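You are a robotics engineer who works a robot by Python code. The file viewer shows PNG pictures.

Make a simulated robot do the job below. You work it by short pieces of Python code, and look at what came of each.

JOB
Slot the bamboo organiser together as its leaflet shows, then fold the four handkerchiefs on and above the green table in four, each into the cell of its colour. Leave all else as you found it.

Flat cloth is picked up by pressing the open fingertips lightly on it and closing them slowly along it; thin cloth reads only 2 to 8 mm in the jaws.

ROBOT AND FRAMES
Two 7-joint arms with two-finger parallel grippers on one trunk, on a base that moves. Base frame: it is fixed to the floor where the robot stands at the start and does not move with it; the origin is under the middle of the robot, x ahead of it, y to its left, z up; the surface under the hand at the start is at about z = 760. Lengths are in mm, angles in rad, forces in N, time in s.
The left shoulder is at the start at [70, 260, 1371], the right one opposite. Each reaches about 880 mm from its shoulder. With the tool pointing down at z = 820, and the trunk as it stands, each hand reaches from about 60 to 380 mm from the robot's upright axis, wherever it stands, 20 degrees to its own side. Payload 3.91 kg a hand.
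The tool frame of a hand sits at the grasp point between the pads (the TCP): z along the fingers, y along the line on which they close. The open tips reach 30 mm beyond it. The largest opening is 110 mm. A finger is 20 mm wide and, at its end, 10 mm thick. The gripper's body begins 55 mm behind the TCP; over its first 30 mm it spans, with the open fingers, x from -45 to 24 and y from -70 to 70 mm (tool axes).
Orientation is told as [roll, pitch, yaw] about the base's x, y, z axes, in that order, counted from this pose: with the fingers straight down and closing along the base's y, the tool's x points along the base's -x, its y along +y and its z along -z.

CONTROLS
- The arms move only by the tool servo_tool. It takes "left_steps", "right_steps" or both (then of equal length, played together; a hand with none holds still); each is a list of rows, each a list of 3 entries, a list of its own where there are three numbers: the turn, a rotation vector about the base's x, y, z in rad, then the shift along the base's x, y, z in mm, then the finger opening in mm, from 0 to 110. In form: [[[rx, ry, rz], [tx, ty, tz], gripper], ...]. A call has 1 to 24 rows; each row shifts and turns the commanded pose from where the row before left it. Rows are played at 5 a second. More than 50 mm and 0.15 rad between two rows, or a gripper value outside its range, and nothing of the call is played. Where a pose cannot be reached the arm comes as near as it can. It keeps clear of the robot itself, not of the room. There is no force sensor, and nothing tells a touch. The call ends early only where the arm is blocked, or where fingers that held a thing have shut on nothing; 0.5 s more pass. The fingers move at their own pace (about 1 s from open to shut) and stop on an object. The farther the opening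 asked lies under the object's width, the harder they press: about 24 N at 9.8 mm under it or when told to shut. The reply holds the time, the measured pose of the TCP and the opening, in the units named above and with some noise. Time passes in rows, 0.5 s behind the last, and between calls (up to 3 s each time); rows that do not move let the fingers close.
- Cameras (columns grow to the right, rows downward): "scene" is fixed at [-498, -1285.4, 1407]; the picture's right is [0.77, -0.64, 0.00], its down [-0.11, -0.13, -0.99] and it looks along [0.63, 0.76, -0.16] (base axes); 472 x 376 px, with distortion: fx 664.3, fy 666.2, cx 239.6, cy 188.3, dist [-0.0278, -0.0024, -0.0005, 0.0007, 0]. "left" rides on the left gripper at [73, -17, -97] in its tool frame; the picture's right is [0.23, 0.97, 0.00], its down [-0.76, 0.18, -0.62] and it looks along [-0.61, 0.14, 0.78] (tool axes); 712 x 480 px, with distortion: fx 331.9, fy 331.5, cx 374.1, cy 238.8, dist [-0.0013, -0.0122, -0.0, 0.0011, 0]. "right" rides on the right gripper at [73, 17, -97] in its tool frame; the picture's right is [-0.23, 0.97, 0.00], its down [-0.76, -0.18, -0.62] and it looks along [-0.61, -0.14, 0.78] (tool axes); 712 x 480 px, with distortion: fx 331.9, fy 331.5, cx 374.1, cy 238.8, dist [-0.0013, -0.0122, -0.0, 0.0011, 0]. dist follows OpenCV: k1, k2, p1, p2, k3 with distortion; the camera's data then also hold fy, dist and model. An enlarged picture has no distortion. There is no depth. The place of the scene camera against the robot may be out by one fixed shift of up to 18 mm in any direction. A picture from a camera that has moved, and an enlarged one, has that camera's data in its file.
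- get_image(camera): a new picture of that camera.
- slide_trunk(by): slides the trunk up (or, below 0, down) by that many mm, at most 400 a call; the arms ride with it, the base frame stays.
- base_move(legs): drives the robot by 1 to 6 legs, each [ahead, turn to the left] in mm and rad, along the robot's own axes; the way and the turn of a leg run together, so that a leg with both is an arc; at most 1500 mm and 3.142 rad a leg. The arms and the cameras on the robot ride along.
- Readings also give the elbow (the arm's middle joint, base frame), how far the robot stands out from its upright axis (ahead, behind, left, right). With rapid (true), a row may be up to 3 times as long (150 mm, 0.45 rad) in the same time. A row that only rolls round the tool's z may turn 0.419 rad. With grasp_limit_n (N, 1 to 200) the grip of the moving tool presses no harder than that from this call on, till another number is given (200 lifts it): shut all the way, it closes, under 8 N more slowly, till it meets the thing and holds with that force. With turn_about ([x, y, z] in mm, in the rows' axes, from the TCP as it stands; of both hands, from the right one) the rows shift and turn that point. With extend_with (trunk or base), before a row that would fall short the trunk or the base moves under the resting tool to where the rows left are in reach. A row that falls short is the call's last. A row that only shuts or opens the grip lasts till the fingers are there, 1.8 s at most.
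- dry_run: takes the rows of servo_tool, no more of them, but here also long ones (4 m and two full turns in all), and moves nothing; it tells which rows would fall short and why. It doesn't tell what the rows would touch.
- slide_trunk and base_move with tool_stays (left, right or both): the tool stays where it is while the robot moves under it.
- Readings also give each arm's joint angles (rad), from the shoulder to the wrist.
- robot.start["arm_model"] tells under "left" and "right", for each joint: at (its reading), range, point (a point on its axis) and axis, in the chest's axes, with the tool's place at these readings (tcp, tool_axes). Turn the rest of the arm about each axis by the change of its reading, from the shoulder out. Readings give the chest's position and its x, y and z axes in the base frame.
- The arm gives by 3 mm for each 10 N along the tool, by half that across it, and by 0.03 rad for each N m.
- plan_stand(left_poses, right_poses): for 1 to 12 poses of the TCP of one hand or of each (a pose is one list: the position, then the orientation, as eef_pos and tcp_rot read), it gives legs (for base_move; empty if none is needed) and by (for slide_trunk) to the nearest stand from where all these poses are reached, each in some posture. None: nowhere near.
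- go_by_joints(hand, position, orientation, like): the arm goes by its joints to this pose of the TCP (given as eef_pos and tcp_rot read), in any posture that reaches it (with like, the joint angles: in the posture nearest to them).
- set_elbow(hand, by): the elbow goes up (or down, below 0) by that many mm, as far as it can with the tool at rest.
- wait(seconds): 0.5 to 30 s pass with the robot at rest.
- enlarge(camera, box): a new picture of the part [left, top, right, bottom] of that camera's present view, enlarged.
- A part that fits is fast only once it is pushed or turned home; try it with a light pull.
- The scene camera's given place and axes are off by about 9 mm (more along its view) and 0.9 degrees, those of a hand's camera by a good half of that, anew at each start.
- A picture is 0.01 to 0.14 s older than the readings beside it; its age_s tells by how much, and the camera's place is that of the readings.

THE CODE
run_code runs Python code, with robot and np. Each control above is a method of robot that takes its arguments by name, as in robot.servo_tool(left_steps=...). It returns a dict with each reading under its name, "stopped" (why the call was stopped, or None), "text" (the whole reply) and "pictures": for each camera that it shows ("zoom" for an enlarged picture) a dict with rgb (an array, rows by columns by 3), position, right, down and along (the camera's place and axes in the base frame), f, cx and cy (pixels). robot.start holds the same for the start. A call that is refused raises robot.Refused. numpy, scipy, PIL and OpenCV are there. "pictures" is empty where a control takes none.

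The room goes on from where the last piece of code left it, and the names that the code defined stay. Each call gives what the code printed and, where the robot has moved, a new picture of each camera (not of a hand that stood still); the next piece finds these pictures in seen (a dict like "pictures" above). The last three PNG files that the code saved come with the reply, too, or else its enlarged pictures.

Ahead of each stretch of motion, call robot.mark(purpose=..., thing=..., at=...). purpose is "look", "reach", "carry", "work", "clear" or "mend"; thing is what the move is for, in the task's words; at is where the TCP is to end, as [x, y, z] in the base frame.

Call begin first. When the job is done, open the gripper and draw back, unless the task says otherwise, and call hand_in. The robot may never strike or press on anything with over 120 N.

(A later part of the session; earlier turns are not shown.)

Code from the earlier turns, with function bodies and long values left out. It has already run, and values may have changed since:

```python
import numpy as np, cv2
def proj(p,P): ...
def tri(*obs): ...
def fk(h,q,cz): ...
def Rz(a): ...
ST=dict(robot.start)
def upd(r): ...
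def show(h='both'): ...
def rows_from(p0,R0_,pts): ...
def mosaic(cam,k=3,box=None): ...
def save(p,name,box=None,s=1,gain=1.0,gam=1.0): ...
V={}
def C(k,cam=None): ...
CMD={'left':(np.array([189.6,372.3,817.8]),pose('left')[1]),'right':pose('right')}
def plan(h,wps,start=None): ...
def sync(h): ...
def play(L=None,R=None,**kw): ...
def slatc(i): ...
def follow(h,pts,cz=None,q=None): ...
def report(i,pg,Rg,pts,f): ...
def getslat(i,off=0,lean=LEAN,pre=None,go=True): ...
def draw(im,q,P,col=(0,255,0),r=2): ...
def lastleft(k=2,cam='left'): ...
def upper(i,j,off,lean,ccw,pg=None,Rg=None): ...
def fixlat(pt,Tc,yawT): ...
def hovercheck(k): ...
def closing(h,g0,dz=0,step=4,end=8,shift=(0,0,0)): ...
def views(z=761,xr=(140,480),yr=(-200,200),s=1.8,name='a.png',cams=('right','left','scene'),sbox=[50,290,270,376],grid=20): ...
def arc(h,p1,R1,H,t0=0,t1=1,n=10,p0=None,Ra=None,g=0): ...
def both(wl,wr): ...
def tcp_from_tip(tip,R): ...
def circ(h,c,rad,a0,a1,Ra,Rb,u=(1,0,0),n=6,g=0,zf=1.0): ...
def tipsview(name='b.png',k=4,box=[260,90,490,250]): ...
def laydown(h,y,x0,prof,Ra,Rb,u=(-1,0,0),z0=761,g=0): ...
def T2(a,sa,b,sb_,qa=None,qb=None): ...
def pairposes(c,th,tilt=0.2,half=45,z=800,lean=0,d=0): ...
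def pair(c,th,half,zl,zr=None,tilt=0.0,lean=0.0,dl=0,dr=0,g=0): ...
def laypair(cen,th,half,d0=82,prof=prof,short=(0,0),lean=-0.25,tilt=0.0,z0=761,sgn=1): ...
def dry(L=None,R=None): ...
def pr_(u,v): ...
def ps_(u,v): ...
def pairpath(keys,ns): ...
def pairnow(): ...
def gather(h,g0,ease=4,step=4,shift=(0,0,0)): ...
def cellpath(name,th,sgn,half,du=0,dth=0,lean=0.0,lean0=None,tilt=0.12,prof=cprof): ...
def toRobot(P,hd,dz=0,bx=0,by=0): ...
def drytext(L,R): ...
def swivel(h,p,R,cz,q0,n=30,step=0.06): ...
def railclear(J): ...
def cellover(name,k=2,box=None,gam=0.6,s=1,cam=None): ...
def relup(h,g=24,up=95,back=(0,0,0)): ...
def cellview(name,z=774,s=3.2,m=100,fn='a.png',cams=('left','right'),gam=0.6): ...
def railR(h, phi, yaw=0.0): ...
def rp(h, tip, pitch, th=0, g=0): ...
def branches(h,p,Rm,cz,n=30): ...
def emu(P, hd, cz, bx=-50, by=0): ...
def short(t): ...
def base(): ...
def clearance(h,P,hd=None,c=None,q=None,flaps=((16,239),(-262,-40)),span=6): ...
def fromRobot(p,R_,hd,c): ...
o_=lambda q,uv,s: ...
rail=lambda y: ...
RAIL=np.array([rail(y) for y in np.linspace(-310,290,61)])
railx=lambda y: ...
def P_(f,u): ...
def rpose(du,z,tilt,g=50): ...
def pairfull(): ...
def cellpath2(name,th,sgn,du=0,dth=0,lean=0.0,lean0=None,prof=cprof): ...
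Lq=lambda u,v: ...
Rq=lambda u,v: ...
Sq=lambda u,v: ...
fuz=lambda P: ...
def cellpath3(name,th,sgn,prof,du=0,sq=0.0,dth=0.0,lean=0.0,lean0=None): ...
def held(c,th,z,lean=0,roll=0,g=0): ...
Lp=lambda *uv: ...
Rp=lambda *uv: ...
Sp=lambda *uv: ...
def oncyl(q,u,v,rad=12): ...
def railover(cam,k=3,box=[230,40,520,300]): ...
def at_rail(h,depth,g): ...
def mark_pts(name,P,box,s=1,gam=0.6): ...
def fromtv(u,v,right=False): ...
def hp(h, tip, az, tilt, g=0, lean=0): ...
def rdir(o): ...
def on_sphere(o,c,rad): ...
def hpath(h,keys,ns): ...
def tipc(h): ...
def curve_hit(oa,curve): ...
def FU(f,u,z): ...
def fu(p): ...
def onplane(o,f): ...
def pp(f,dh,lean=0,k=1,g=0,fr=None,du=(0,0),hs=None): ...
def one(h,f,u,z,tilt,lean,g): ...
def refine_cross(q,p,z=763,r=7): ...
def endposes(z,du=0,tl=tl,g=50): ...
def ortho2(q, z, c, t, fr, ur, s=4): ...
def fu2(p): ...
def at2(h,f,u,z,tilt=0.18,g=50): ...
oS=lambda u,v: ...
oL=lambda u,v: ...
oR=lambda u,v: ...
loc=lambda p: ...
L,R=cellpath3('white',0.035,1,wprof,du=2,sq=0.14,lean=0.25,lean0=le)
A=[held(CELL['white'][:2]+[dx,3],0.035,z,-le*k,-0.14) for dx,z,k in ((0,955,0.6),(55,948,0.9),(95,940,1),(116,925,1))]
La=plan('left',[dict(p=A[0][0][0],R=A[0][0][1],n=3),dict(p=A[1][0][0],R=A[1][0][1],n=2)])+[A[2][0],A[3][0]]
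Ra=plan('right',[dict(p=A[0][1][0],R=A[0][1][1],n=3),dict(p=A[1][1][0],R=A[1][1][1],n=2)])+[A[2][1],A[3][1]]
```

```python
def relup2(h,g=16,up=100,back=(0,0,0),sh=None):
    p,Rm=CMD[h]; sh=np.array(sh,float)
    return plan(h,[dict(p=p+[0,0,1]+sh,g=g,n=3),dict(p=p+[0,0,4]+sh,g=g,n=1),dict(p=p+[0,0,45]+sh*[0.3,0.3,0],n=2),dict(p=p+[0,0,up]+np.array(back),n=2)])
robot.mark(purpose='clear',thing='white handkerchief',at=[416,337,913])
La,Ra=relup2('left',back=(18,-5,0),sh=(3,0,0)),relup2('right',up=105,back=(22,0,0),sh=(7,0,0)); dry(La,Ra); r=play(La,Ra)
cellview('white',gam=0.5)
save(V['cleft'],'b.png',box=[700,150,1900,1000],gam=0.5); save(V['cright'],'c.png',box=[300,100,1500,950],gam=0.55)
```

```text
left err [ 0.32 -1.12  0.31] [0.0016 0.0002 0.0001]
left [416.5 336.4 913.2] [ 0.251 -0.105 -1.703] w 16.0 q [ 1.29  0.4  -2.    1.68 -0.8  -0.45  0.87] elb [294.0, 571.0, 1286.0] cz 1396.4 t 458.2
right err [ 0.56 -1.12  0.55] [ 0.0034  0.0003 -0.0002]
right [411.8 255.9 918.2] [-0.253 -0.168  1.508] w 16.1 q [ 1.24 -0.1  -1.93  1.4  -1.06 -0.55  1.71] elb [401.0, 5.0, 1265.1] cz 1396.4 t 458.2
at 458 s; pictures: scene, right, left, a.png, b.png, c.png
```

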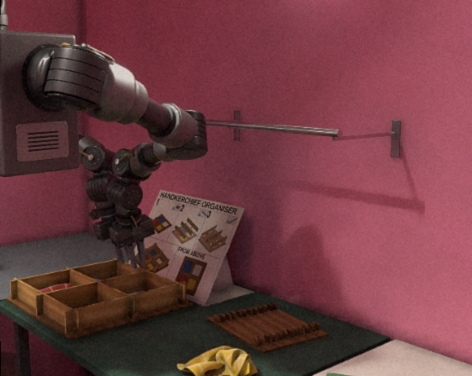

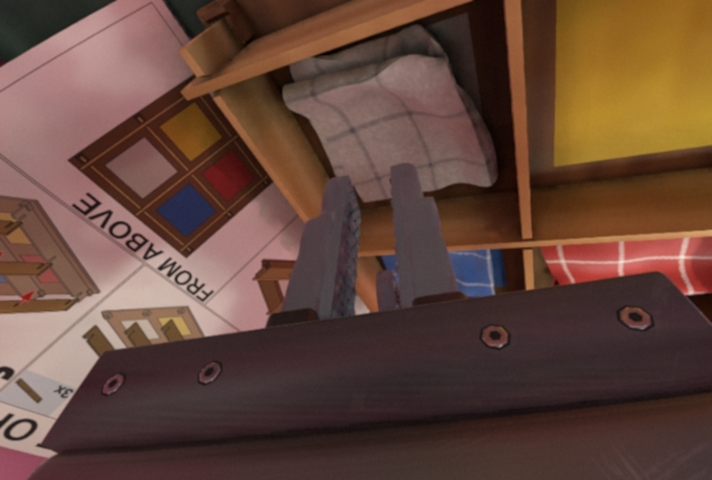

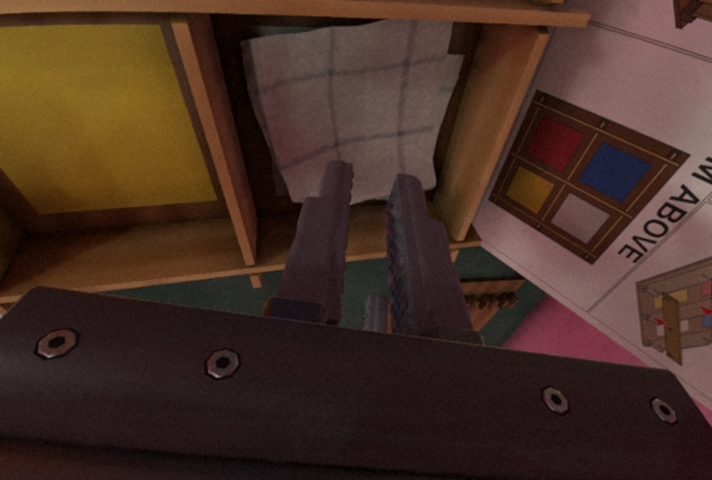

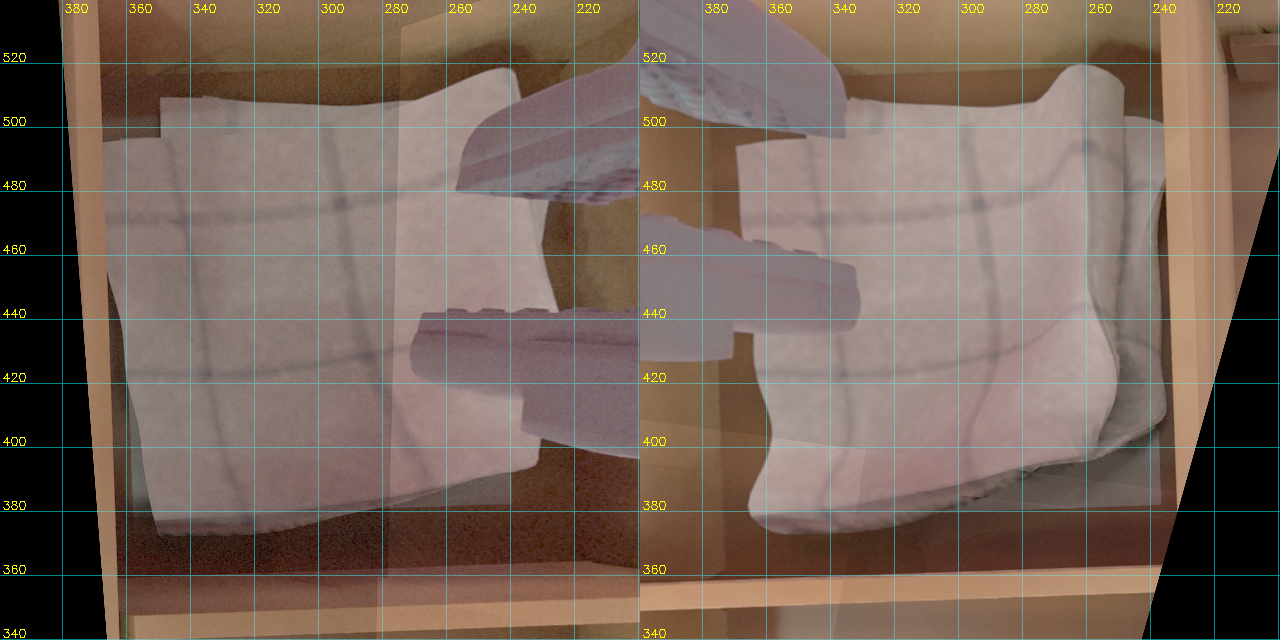

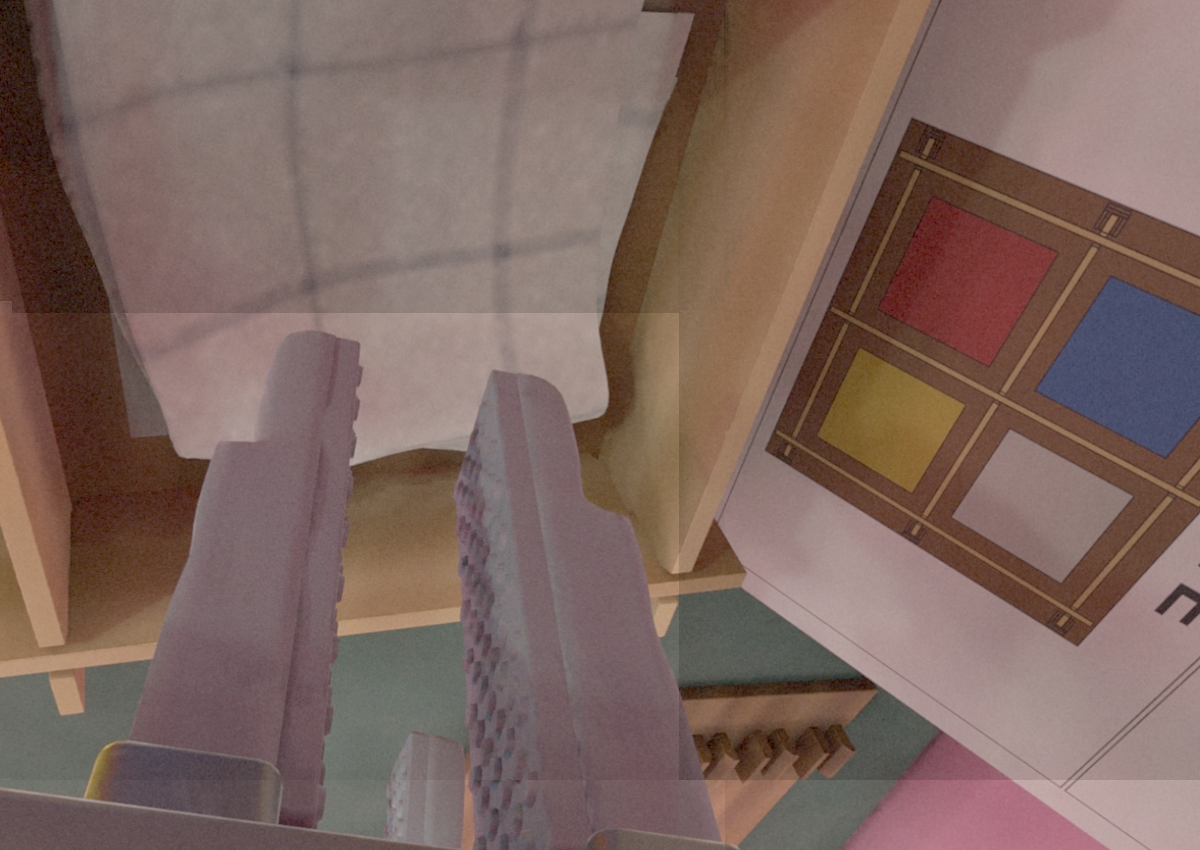

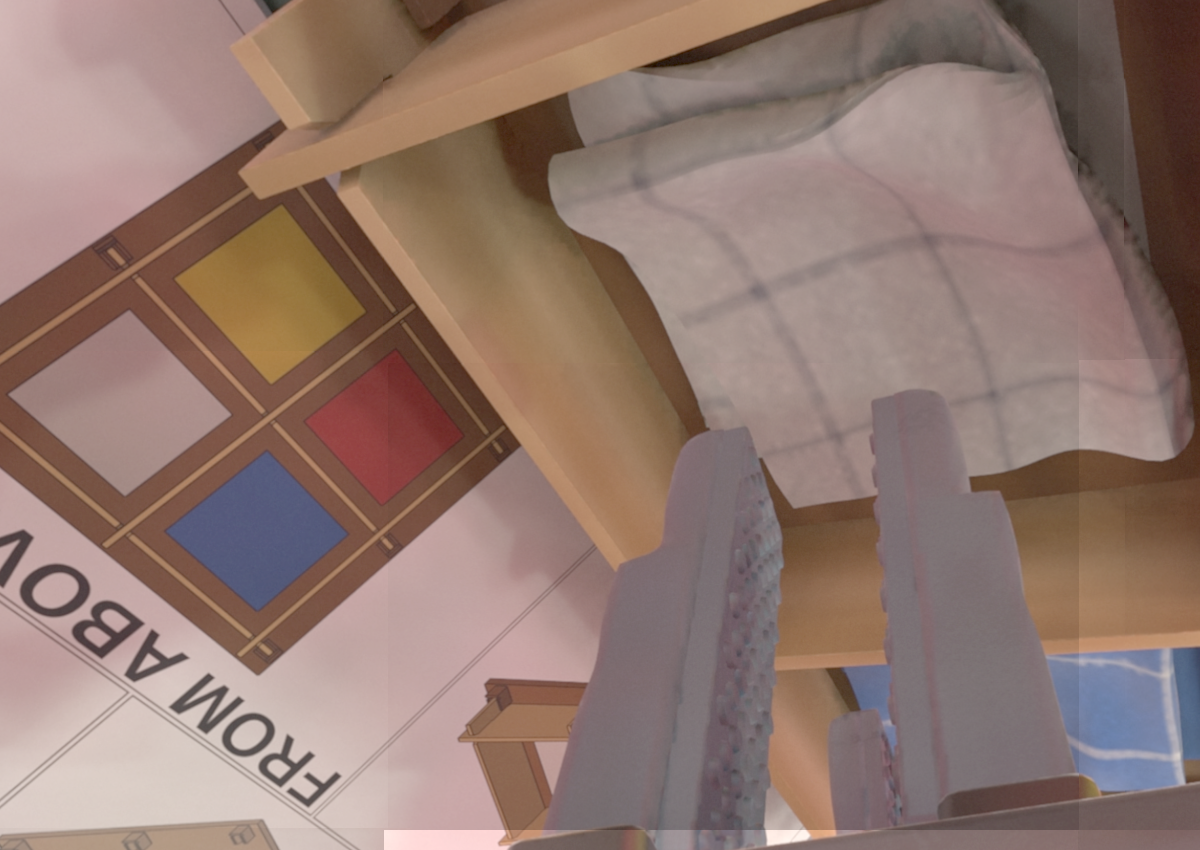

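```python
qL,qR=C('cleft'),C('cright'); oL=lambda u,v:(qL,u+700,v+150); oR=lambda u,v:(qR,u+300,v+100)
print('roll end',tri(oL(604,414),oR(552,160)),tri(oL(606,390),oR(556,205)))
print('cross a',tri(oL(505,247),oR(760,291)),'cross b',tri(oL(311,285),oR(931,242)),'cross c',tri(oL(293,70),oR(993,388)),'cross d',tri(oL(522,30),oR(838,440)))
print('hem',tri(oL(68,122),oR(1150,385)),tri(oL(145,360),oR(1095,240)))
print('centre corner',tri(oL(182,457),oR(1035,72)))
```

```text
roll end (array([511.21, 246.83, 781.71]), [2.2, 2.2]) (array([511.42, 255.77, 783.9 ]), [0.6, 0.6])
cross a (array([476.35, 293.92, 773.28]), [0.6, 0.6]) cross b (array([427.49, 287.06, 778.38]), [0.4, 0.4]) cross c (array([422.69, 334.26, 773.47]), [0.3, 0.3]) cross d (array([470.55, 344.4 , 774.34]), [0.2, 0.2])
hem (array([379.93, 328.82, 788.58]), [1.7, 1.7]) (array([388.27, 282.25, 799.78]), [0.0, 0.0])
centre corner (array([395.02, 249.35, 794.61]), [0.2, 0.2])
at 458 s; pictures: none, as the robot has not moved
```

```python
V['ys']=mosaic('scene',6,[170,338,265,376]); save(V['ys'],'a.png',gam=0.65,s=2.6)
```

```text
at 458 s; pictures: a.png
```

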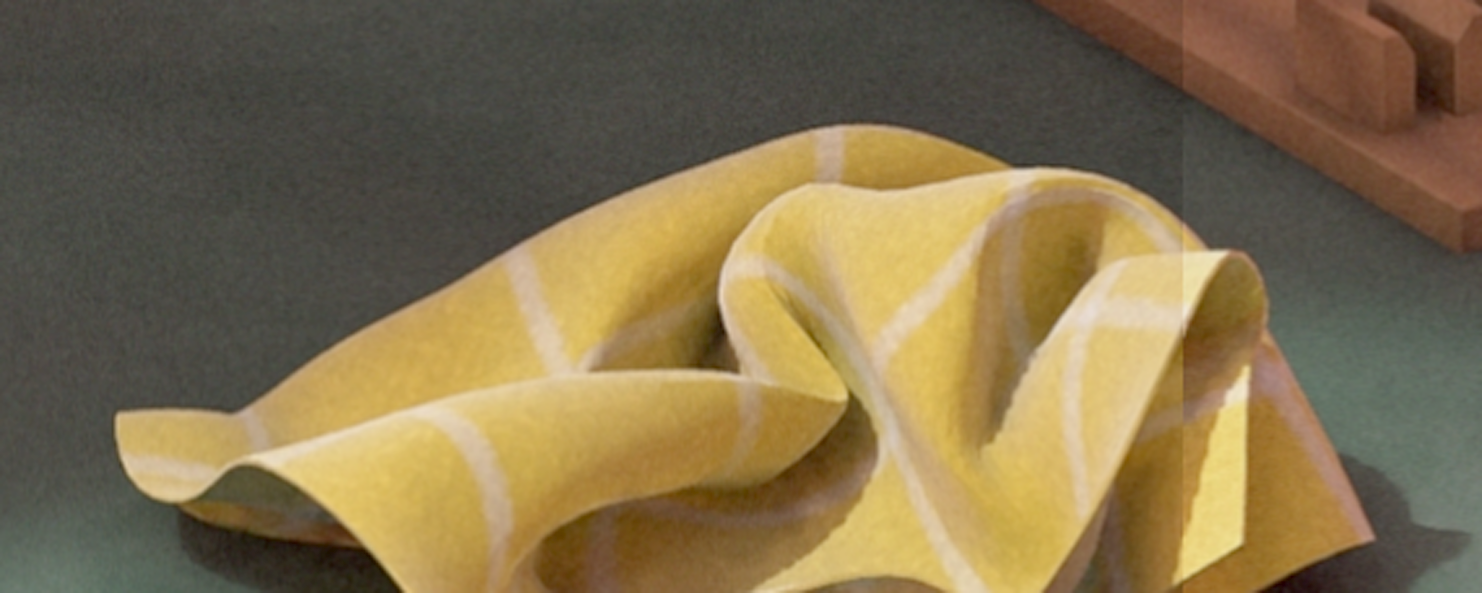

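```python
H_,c_=base(); HDy=np.radians(-19); dH=HDy-H_
tR=hp('right',[325,-250,905],np.radians(72),0.0,40); tL=hp('left',[335,95,945],np.radians(-105),0.15,30)
pre=emu([tL,tR],HDy,c_[2],c_[0],c_[1]); print(np.round(pre[0][0]),np.round(pre[1][0]))
La=plan('left',[dict(p=pre[0][0],R=pre[0][1],g=30,n=7)]); Ra=plan('right',[dict(p=pre[1][0],R=pre[1][1],g=40,n=7)]); dry(La,Ra)
print([x for x in clearance('left',La[::2],flaps=(),span=3)],[x for x in clearance('right',Ra[::2],flaps=(),span=3)])
robot.mark(purpose='reach',thing='yellow handkerchief',at=[323,-275,795]); r=play(La,Ra)
for h in ('left','right'):
    e=np.array(ST[h+'_elbow']); print('elbow radius',np.hypot(*(e[:2]-c_[:2])))
    assert np.hypot(*(e[:2]-c_[:2]))<535
r=upd(robot.base_move(legs=[[0,float(dH)]])); print(r['stopped'],base()); sync('left');sync('right'); show()
V['yr']=mosaic('right',3,[150,0,600,330]); save(V['yr'],'a.png',gam=0.65)
V['yl']=mosaic('left',4,[150,130,560,330]); save(V['yl'],'b.png',gam=0.55,s=0.9)
```

```text
[300. 287. 975.] [460. -24. 935.]
[(237, [287.0, 576.0, 1276.0]), (236, [300.0, 566.0, 1297.0]), (241, [312.0, 554.0, 1316.0]), (252, [321.0, 540.0, 1332.0])] [(160, [415.0, -27.0, 1273.0]), (145, [433.0, -94.0, 1295.0]), (134, [435.0, -161.0, 1311.0]), (122, [427.0, -220.0, 1325.0])]
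left err [ 0.67 -0.09 -0.46] [ 0.0034 -0.0012 -0.0023]
left [301.1 287.4 974.2] [ 0.002 -0.147 -1.33 ] w 30.2 q [ 1.35  0.34 -1.92  2.07 -1.13 -0.41  1.72] elb [311.0, 549.0, 1305.0] cz 1395.9 t 460.3
right err [-0.13 -0.69 -0.1 ] [-0.0023  0.0016 -0.0008]
right [459.6 -24.3 934.9] [0.002 0.002 1.761] w 39.6 q [ 1.4   0.51 -2.05  1.71 -1.03 -0.22  1.15] elb [426.0, -221.0, 1324.0] cz 1395.9 t 460.3
elbow radius 555.0197113616777
Traceback (most recent call last):
  File "code245", line 10, in <module>
    assert np.hypot(*(e[:2]-c_[:2]))<535
           ^^^^^^^^^^^^^^^^^^^^^^^^^^^^^
AssertionError
at 460 s; pictures: scene, right, left
```

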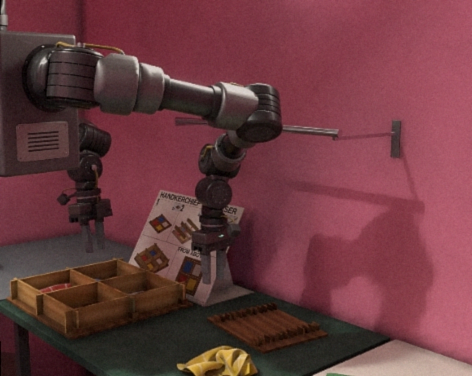

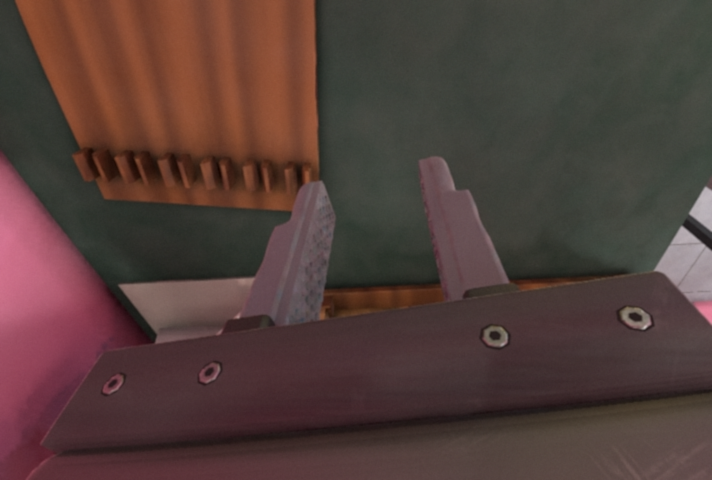

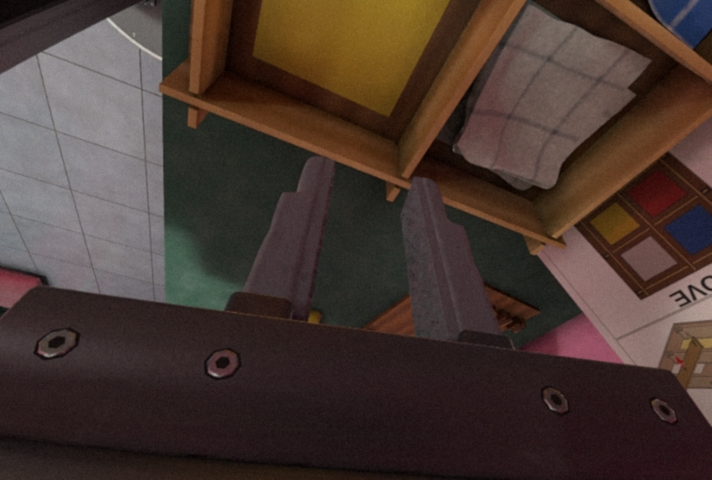

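```python
def turnclear(hd0,hd1):
    H_,c_=base(); out={}
    for h in ('left','right'):
        J0=fk(h,np.array(ST[h+'_joint angles']),c_[2])[2]; d=[]
        for hd in np.linspace(hd0,hd1,15):
            J=J0@Rz(hd).T+[c_[0],c_[1],0]; S=np.vstack([np.linspace(J[i],J[i+1],8) for i in (2,3,4)]); d.append(np.linalg.norm(S[:,None]-RAIL[None],axis=2).min())
        out[h]=round(min(d))
    return out
HDy=np.radians(-18); tc=turnclear(H_,HDy); print(tc); assert min(tc.values())>95
r=upd(robot.base_move(legs=[[0,float(HDy-H_)]])); print(r['stopped'],base()); sync('left');sync('right'); show()
V['yr']=mosaic('right',3,[150,0,600,330]); save(V['yr'],'a.png',gam=0.65)
V['yl']=mosaic('left',4,[150,130,560,330]); save(V['yl'],'b.png',gam=0.55,s=0.9)
```

```text
{'left': 111, 'right': 125}
None (np.float64(-0.3249759416434666), array([ -45.6,  125.3, 1395.9]))
left [336.8 101.7 974.5] [ 0.002 -0.147 -1.827] w 30.2 q [ 1.35  0.33 -1.92  2.07 -1.14 -0.41  1.72] elb [471.0, 326.0, 1305.0] cz 1395.9 t 462.3
right [ 326.9 -247.4  935.8] [0.002 0.002 1.262] w 39.6 q [ 1.4   0.51 -2.05  1.71 -1.03 -0.22  1.15] elb [204.0, -405.0, 1324.0] cz 1395.9 t 462.3
at 462 s; pictures: scene, right, left, a.png, b.png
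```

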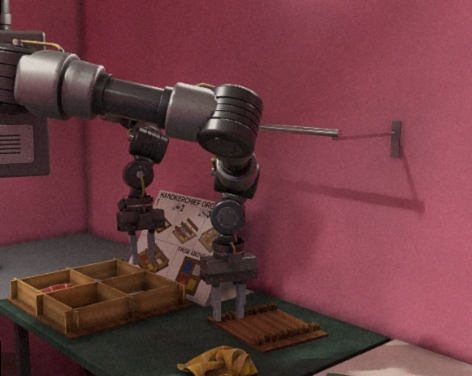

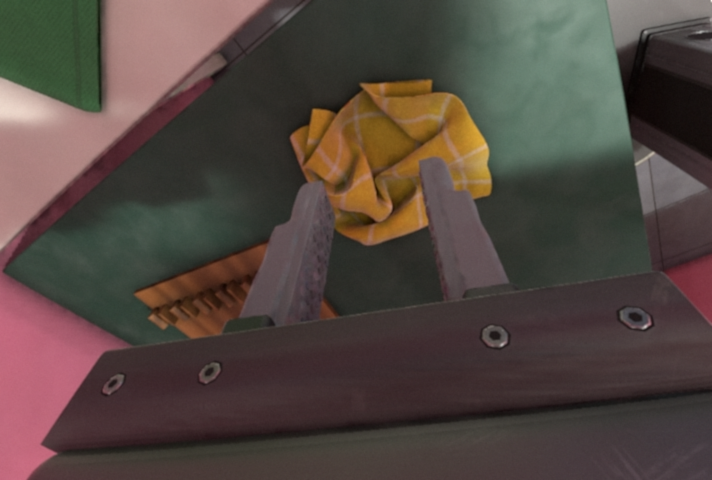

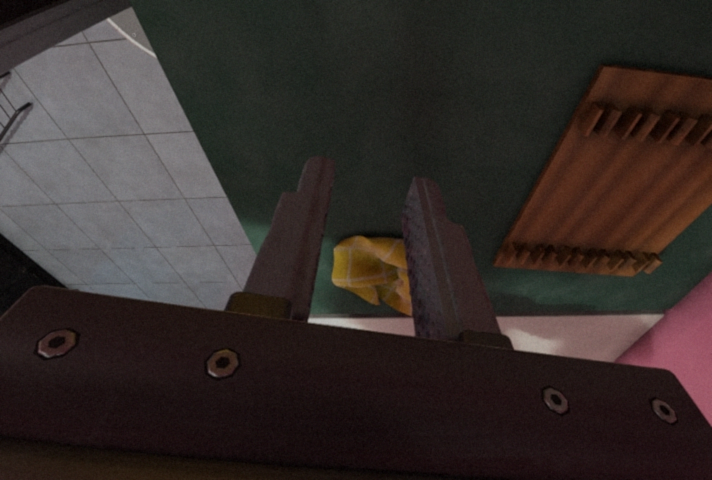

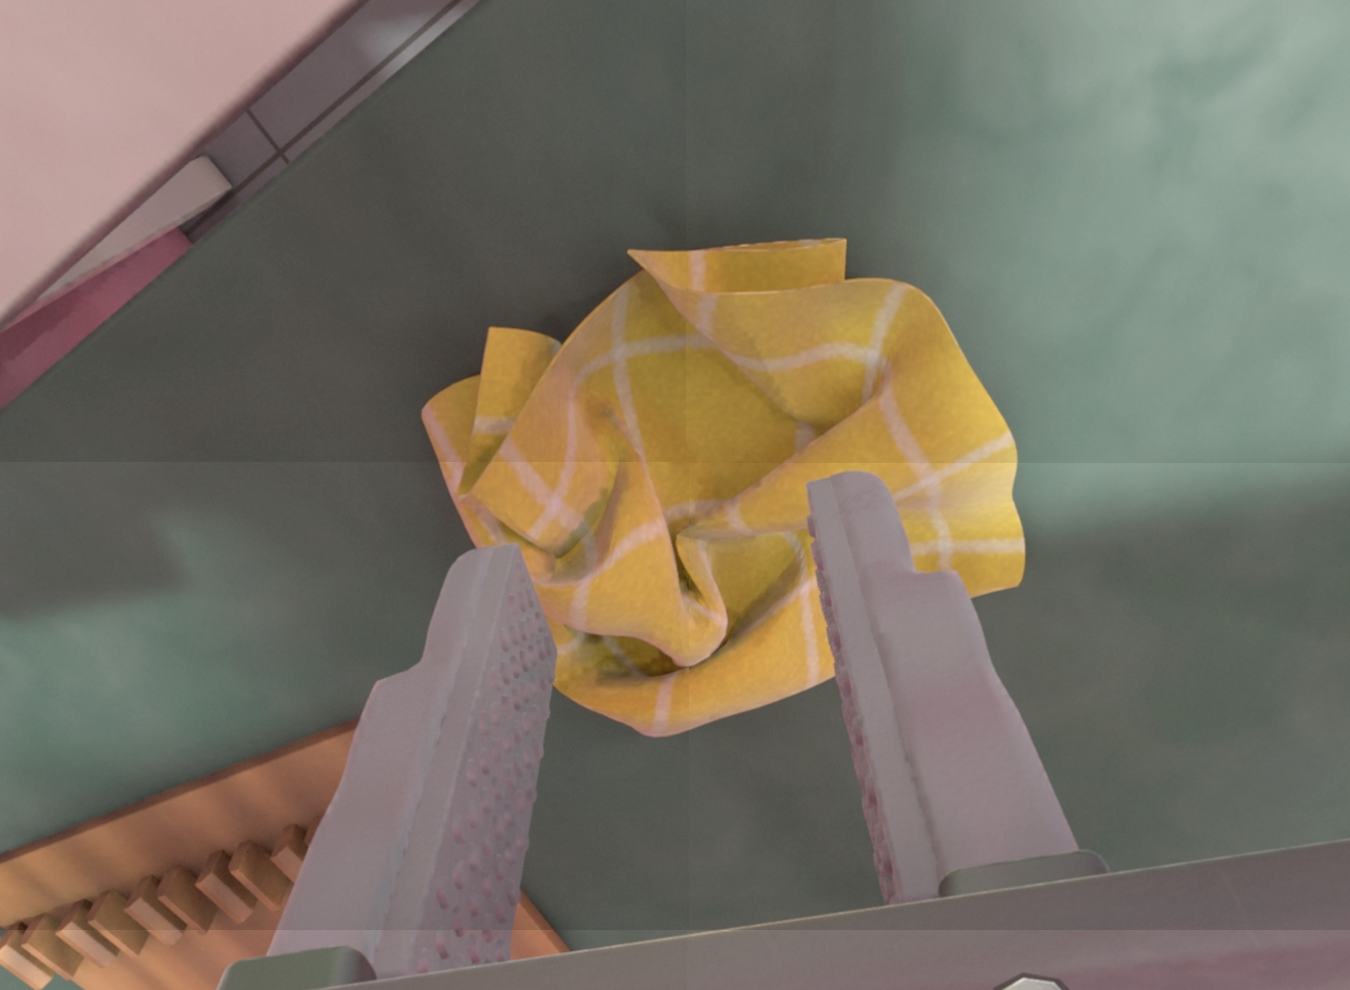

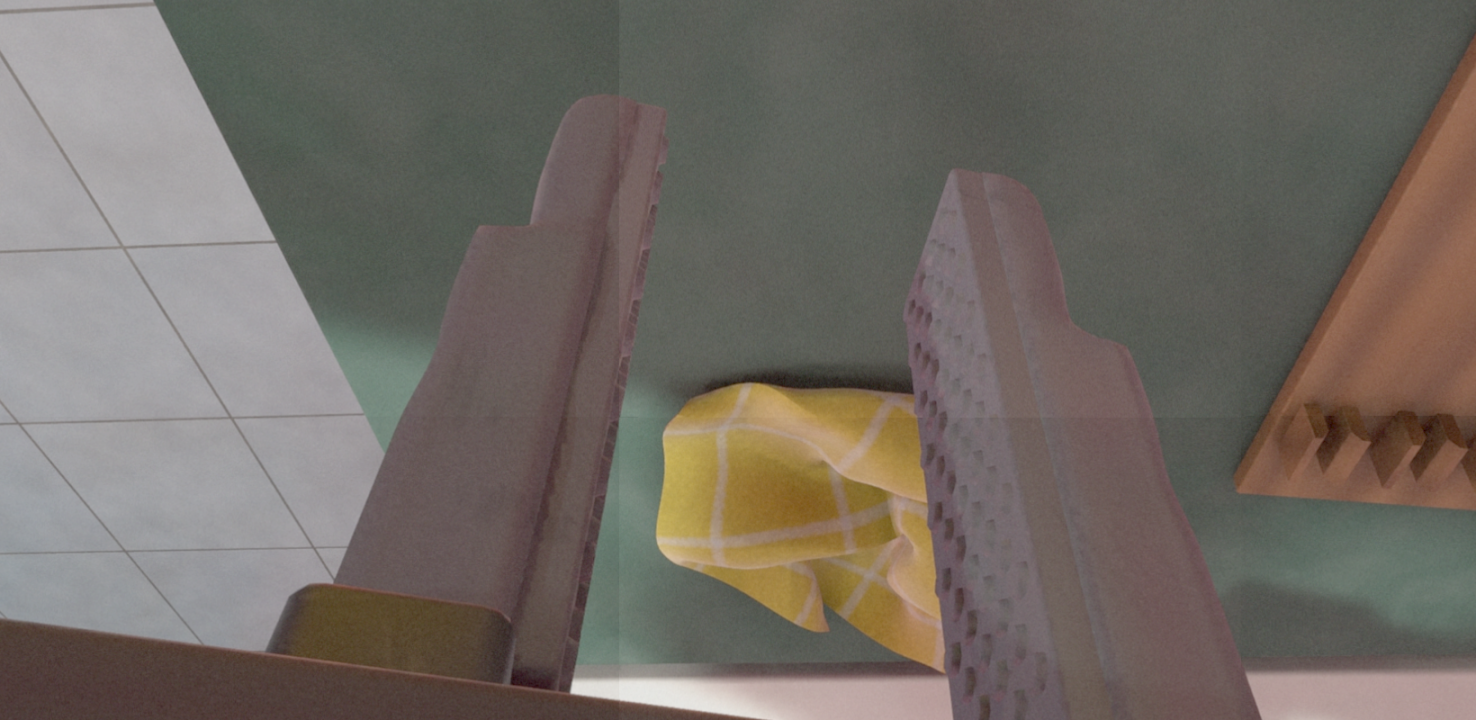

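```python
V['yr']=mosaic('right',6,[280,65,510,250]); save(V['yr'],'a.png',gam=0.7)
qR,qL,qS=C('yr'),C('yl'),C('ys'); 
oR=lambda u,v:(qR,(u/3+150-280)*6,(v/3-65)*6); oL=lambda u,v:(qL,u/0.9,v/0.9); oS=lambda u,v:(qS,u/2.6,v/2.6)
print('tip',tri(oR(628,251),oL(826,631)))
print('f1',tri(oR(490,327),oS(1243,545)),'f2',tri(oR(422,410),oS(1373,540)),'f3',tri(oR(1022,585),oS(120,412)),tri(oR(1022,585),oS(120,412),oL(750,383)))
print('arch',tri(oR(460,497),oS(1230,250)))
```

```text
tip (array([ 329.82, -264.96,  777.48]), [0.3, 0.3])
f1 (array([ 368.48, -267.96,  779.56]), [0.1, 0.1]) f2 (array([ 401.68, -257.46,  766.74]), [0.1, 0.1]) f3 (array([ 279.2 , -127.88,  775.44]), [0.6, 0.6]) (array([ 290.64, -119.29,  767.29]), [12.3, 4.4, 15.3])
arch (array([ 388.75, -243.54,  808.67]), [1.4, 1.4])
at 462 s; pictures: a.png
```

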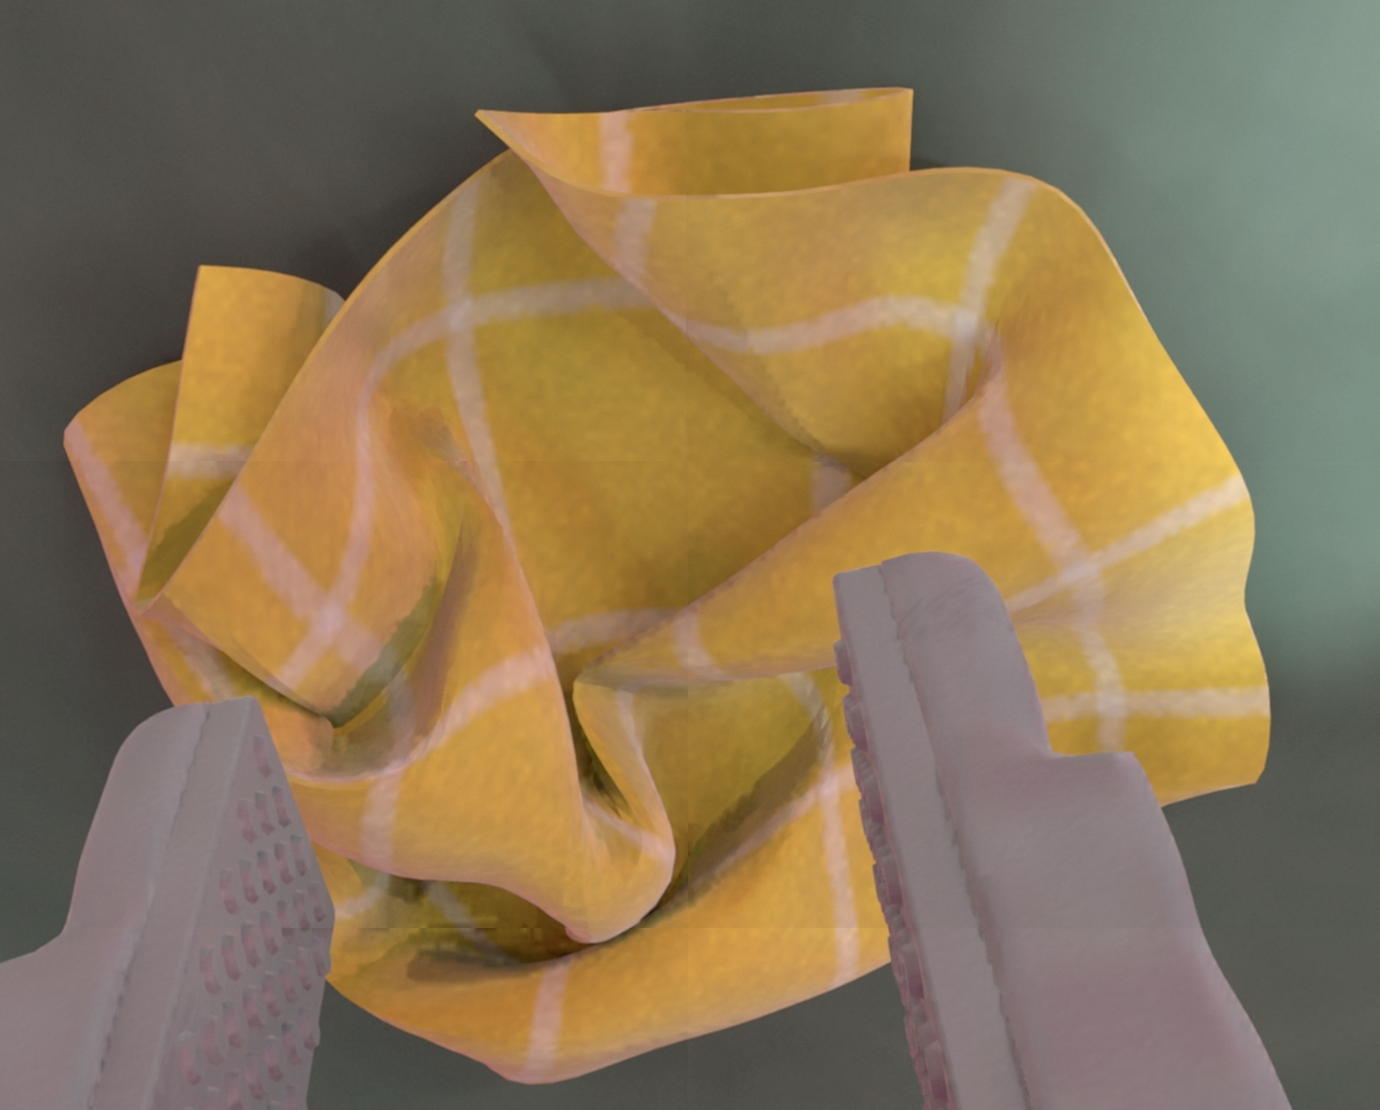

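```python
oR=lambda u,v:(qR,u,v)
T2_=tri(oR(200,267),oS(1243,545)); print(T2_); T2c=T2_[0]
ea=curve_hit(oR(172,462),[oS(1243,545),oS(1249,365),oS(1262,300)]); print('ea',ea,ea[0]-T2c,np.linalg.norm(ea[0]-T2c))
for uv in [(1175,583),(1210,563)]:
    eb=curve_hit(oS(*uv),[oR(200,267),oR(260,269),oR(310,281),oR(345,300)]); print('eb',eb,eb[0]-T2c)
print(on_sphere(oR(333,293),T2c,24))
EA=(ea[0]-T2c)/np.linalg.norm(ea[0]-T2c); EB=(eb[0]-T2c)/np.linalg.norm(eb[0]-T2c); N=np.cross(EA,EB); print(EA,EB,EA@EB,N)
# neighbouring table
V['s']=mosaic('scene',3,[250,300,472,376]); save(V['s'],'b.png',gam=0.7,s=2); V['r0']=mosaic('right',2,[0,0,400,330]); save(V['r0'],'c.png',gam=0.7)
```

```text
(array([ 368.76, -267.64,  779.36]), [0.1, 0.1])
ea (array([ 383.39, -251.64,  788.5 ]), [0.0, 0.0]) [14.63 15.99  9.14] 23.52646679845084
eb (array([ 362.54, -260.91,  773.25]), [0.0, 0.0]) [-6.21  6.73 -6.11]
eb (array([ 365.59, -264.61,  776.59]), [0.0, 0.0]) [-3.17  3.03 -2.76]
([array([ 352.2, -260. ,  795. ]), array([ 360.8, -252.9,  762.1])], 300)
[0.62 0.68 0.39] [-0.61  0.58 -0.53] -0.18991804084130623 [-0.59  0.09  0.78]
at 462 s; pictures: b.png, c.png
```

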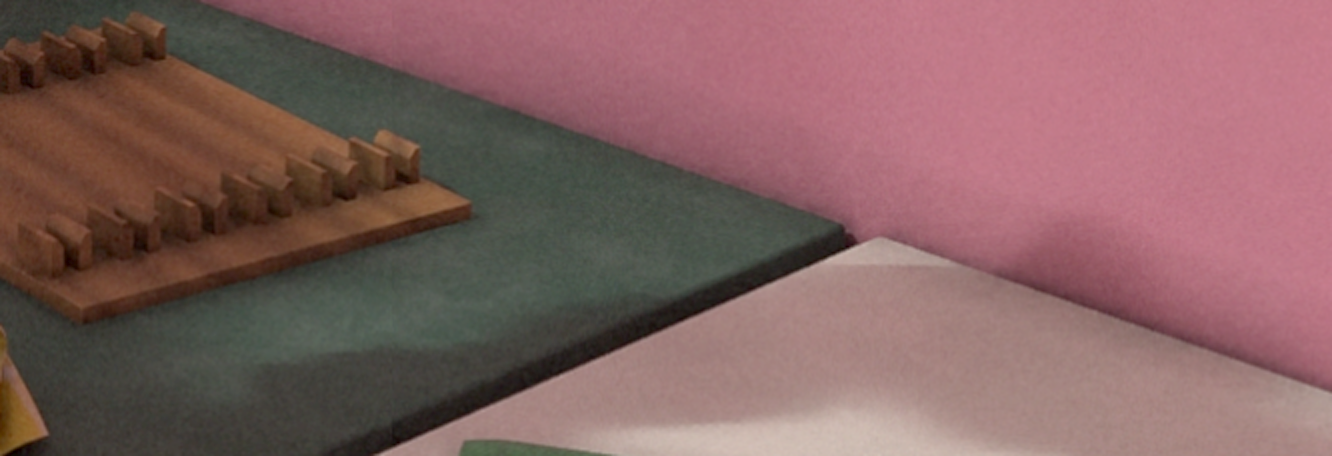

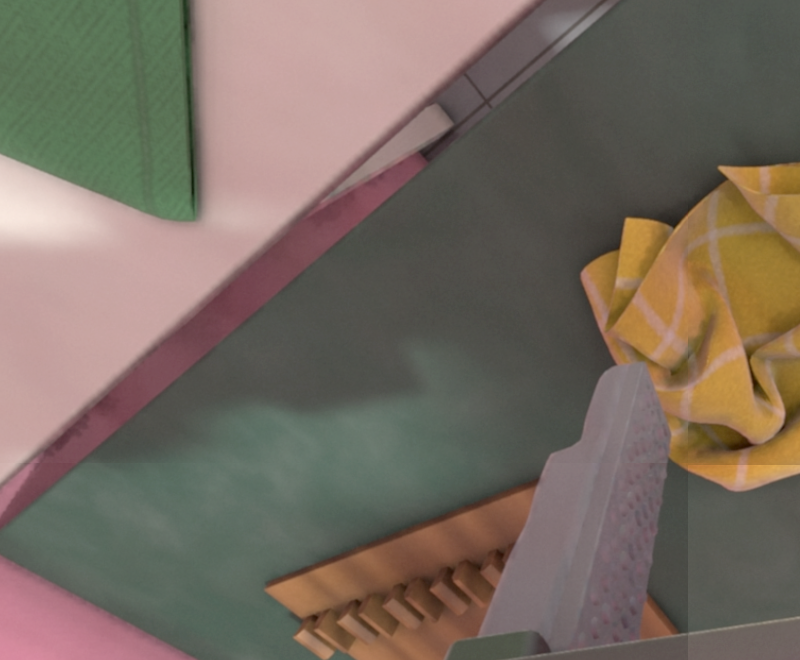

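```python
for uv in [(230,490),(290,385),(345,300),(460,190)]:
    x=curve_hit(oR(*uv),[oS(1230,250),oS(1185,320),oS(1130,440),oS(1085,520),oS(1045,592)]); print(uv,x)
def ypose(roll,tilt,azd,back=0,g=20,ea=10.5,dep=12.5,cs=-3,dz=1.5):
    Rm=hp('right',[0,0,0],np.radians(azd),tilt,0,roll)[1]; d=Rm[:,2]; e=-Rm[:,0]; c=Rm[:,1]*np.sign(Rm[2,1])
    tip=T2c+ea*e+dep*d+cs*c+[0,0,dz]; apd=np.array([-0.1,0.9,-0.42]); apd/=np.linalg.norm(apd)
    return (tcp_from_tip(tip-apd*back,Rm),Rm,g),tip,(d,e,c)
for roll,tilt,azd in ((0.5,0.785,90),(0.4,0.785,90),(0.5,0.7,85),(0.3,0.785,90)):
    P,tip,(d,e,c)=ypose(roll,tilt,azd); Pp=ypose(roll,tilt,azd,45)[0]
    R=plan('right',[dict(p=Pp[0]+[0,0,10],R=Pp[1],g=20),dict(p=P[0],n=2)])
    cam=P[0]+P[1]@[73,17,-97]
    print(roll,tilt,azd,np.round(tip),'cam',np.round(cam),'body',[round((P[0]+P[1]@[x,y,-55])[2]) for x in (24,) for y in (-70,70)],len(R),robot.dry_run(right_steps=rows_from(*CMD['right'],R))['text'][:200])
```

```text
(230, 490) (array([ 373.76, -249.09,  803.72]), [0.0, 0.0])
(290, 385) (array([ 362.6 , -253.91,  795.87]), [0.0, 0.0])
(345, 300) (array([ 352.98, -257.32,  789.12]), [0.0, 0.0])
(460, 190) (array([ 337.69, -260.03,  778.99]), [1.9, 1.9])
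0.5 0.785 90 [ 371. -251.  778.] cam [ 374. -393.  820.] body [782, 850] 9 right hand would fall short: row 6, 7 (row 6: joint 3 at its end (1 is at the shoulder); short by 13.0 mm and 0.087 rad; the last pose is in reach with the trunk moved by -200.0 mm; with extend_with t
0.4 0.785 90 [ 371. -251.  778.] cam [ 370. -393.  820.] body [791, 845] 9 right hand would fall short: row 6, 7 (row 6: joint 3 at its end (1 is at the shoulder); short by 5.0 mm and 0.035 rad; the last pose is in reach with the trunk moved by -200.0 mm; with extend_with th
0.5 0.7 85 [ 371. -252.  777.] cam [ 369. -390.  829.] body [787, 854] 8 right hand would fall short: row 5, 6 (row 5: joint 3 at its end (1 is at the shoulder); short by 4.0 mm and 0.017 rad; the last pose is in reach with the trunk moved by -200.0 mm; with extend_with th
0.3 0.785 90 [ 371. -251.  779.] cam [ 366. -393.  820.] body [799, 841] 9 right hand would fall short: row 7 (row 7: the arm is stretched; short by 16.0 mm and 0.105 rad; the last pose is in reach with the trunk moved by -150.0 mm; with extend_with the robot looks for a pla
at 462 s; pictures: scene
```

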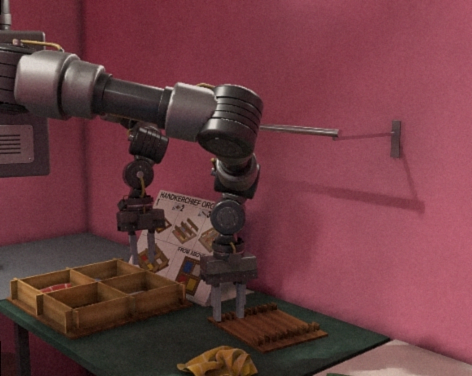

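```python
good=[]
for roll,tilt,azd in ((0.5,0.7,85),(0.45,0.7,82),(0.4,0.7,85),(0.4,0.62,85),(0.35,0.7,80)):
    P,tip,(d,e,c)=ypose(roll,tilt,azd); Pp=ypose(roll,tilt,azd,26)[0]
    R=plan('right',[dict(p=Pp[0]+[-5,0,28],R=Pp[1],g=22,n=7),dict(p=Pp[0],n=2),dict(p=P[0],n=2)])
    t=robot.dry_run(right_steps=rows_from(*CMD['right'],R))['text']; print(roll,tilt,azd,np.round(tip),t[:120])
    if 'every row' in t: good.append((roll,tilt,azd))
```

```text
0.5 0.7 85 [ 371. -252.  777.] right hand would fall short: row 7, 8, 9 (row 7: joint 3 at its end (1 is at the shoulder); short by 17.0 mm and 0.105 r
0.45 0.7 82 [ 372. -252.  777.] right hand would fall short: row 7, 8, 9 (row 7: joint 3 at its end (1 is at the shoulder); short by 8.0 mm and 0.052 ra
0.4 0.7 85 [ 372. -252.  777.] right hand would fall short: row 7, 8, 9 (row 7: joint 3 at its end (1 is at the shoulder); short by 7.0 mm and 0.035 ra
0.4 0.62 85 [ 371. -252.  776.] right hand would fall short: row 7, 8, 9 (row 7: joint 3 at its end (1 is at the shoulder); short by 6.0 mm and 0.035 ra
0.35 0.7 80 [ 373. -252.  777.] right hand would fall short: row 8, 9 (row 8: the arm is stretched; short by 10.0 mm and 0.0 rad; the last pose is in re
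at 462 s; pictures: scene
```

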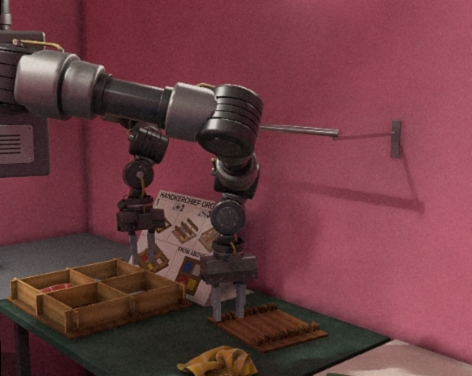

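```python
for dz_ in (-40,-60,-80):
  for roll,tilt,azd in ((0.5,0.75,88),(0.42,0.75,85)):
    P,tip,(d,e,c)=ypose(roll,tilt,azd); Pp=ypose(roll,tilt,azd,28)[0]
    R=plan('right',[dict(p=Pp[0]+[-5,0,28-dz_],R=Pp[1],g=22,n=7),dict(p=Pp[0]-[0,0,dz_],n=2),dict(p=P[0]-[0,0,dz_],n=2)])
    print(dz_,roll,tilt,azd,robot.dry_run(right_steps=rows_from(*CMD['right'],R))['text'][:120])
```

```text
-40 0.5 0.75 88 right hand would fall short: row 7, 8, 9 (row 7: joint 3 at its end (1 is at the shoulder); short by 9.0 mm and 0.087 ra
-40 0.42 0.75 85 right hand would fall short: row 8, 9 (row 8: joint 3 at its end (1 is at the shoulder); short by 8.0 mm and 0.0 rad; th
-60 0.5 0.75 88 right hand would fall short: row 7, 8, 9 (row 7: joint 3 at its end (1 is at the shoulder); short by 5.0 mm and 0.052 ra
-60 0.42 0.75 85 right hand would fall short: row 9 (row 9: joint 3 at its end (1 is at the shoulder); short by 5.0 mm and 0.0 rad; anoth
-80 0.5 0.75 88 right hand would fall short: row 8, 9 (row 8: joint 3 at its end (1 is at the shoulder); short by 8.0 mm and 0.0 rad; th
-80 0.42 0.75 85 every row is in reach
at 462 s; pictures: scene
```

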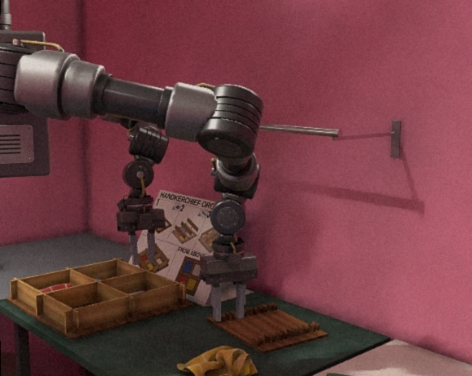

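```python
for dz_ in (0,-40,-70):
  for roll,tilt,azd in ((0.45,0.72,78),(0.45,0.62,76),(0.38,0.62,78)):
    P,tip,(d,e,c)=ypose(roll,tilt,azd); Pp=ypose(roll,tilt,azd,24)[0]
    R=plan('right',[dict(p=Pp[0]+[-5,0,28-dz_],R=Pp[1],g=22,n=7),dict(p=Pp[0]-[0,0,dz_],n=2),dict(p=P[0]-[0,0,dz_],n=2)])
    print(dz_,roll,tilt,azd,robot.dry_run(right_steps=rows_from(*CMD['right'],R))['text'][:120])
```

```text
0 0.45 0.72 78 right hand would fall short: row 7, 8, 9 (row 7: the arm is stretched; short by 7.0 mm and 0.052 rad; the last pose is i
0 0.45 0.62 76 right hand would fall short: row 7, 8, 9 (row 7: the arm is stretched; short by 4.0 mm and 0.017 rad; the last pose is i
0 0.38 0.62 78 right hand would fall short: row 8, 9 (row 8: joint 3 at its end (1 is at the shoulder); short by 4.0 mm and 0.0 rad; th
-40 0.45 0.72 78 right hand would fall short: row 9 (row 9: the arm is stretched; short by 9.0 mm and 0.0 rad; the last pose is in reach 
-40 0.45 0.62 76 every row is in reach
-40 0.38 0.62 78 every row is in reach
-70 0.45 0.72 78 every row is in reach
-70 0.45 0.62 76 every row is in reach
-70 0.38 0.62 78 every row is in reach
at 462 s; pictures: scene
```

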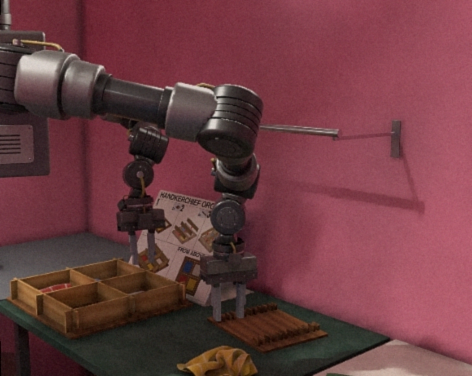

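```python
r=upd(robot.slide_trunk(by=-65)); print(r['stopped'],base()); sync('left'); sync('right')
YP=(0.45,0.70,78)
P,tip,(d,e,c)=ypose(*YP); Pp=ypose(*YP,26)[0]
R=plan('right',[dict(p=Pp[0]+[-5,-4,26],R=Pp[1],g=22,n=7),dict(p=Pp[0],g=20,n=2)]); dry(None,R+[P]); r=play(None,R)
V['r']=mosaic('right',5,[280,60,500,270]); save(V['r'],'a.png',gam=0.65)
qR2=C('r'); print(proj(qR2,T2c),proj(qR2,T2c+EA*23))
V['s']=mosaic('scene',6,[200,330,290,376]); save(V['s'],'b.png',gam=0.65,s=2.4)
```

```text
None (np.float64(-0.32434351595196814), array([ -46.5,  124.1, 1330. ]))
right err [ 0.2   0.34 -0.03] [0.0026 0.0019 0.001 ]
right [ 382.1 -296.3  808.6] [ 0.567 -0.62   1.009] w 21.6 q [ 1.07  0.2  -2.45  0.26 -0.48  1.45  0.82] elb [220.0, -300.0, 1131.0] cz 1330.1 t 466.0
[518.08 541.55] [506.73 739.85]
at 466 s; pictures: scene, right, left, a.png, b.png
```

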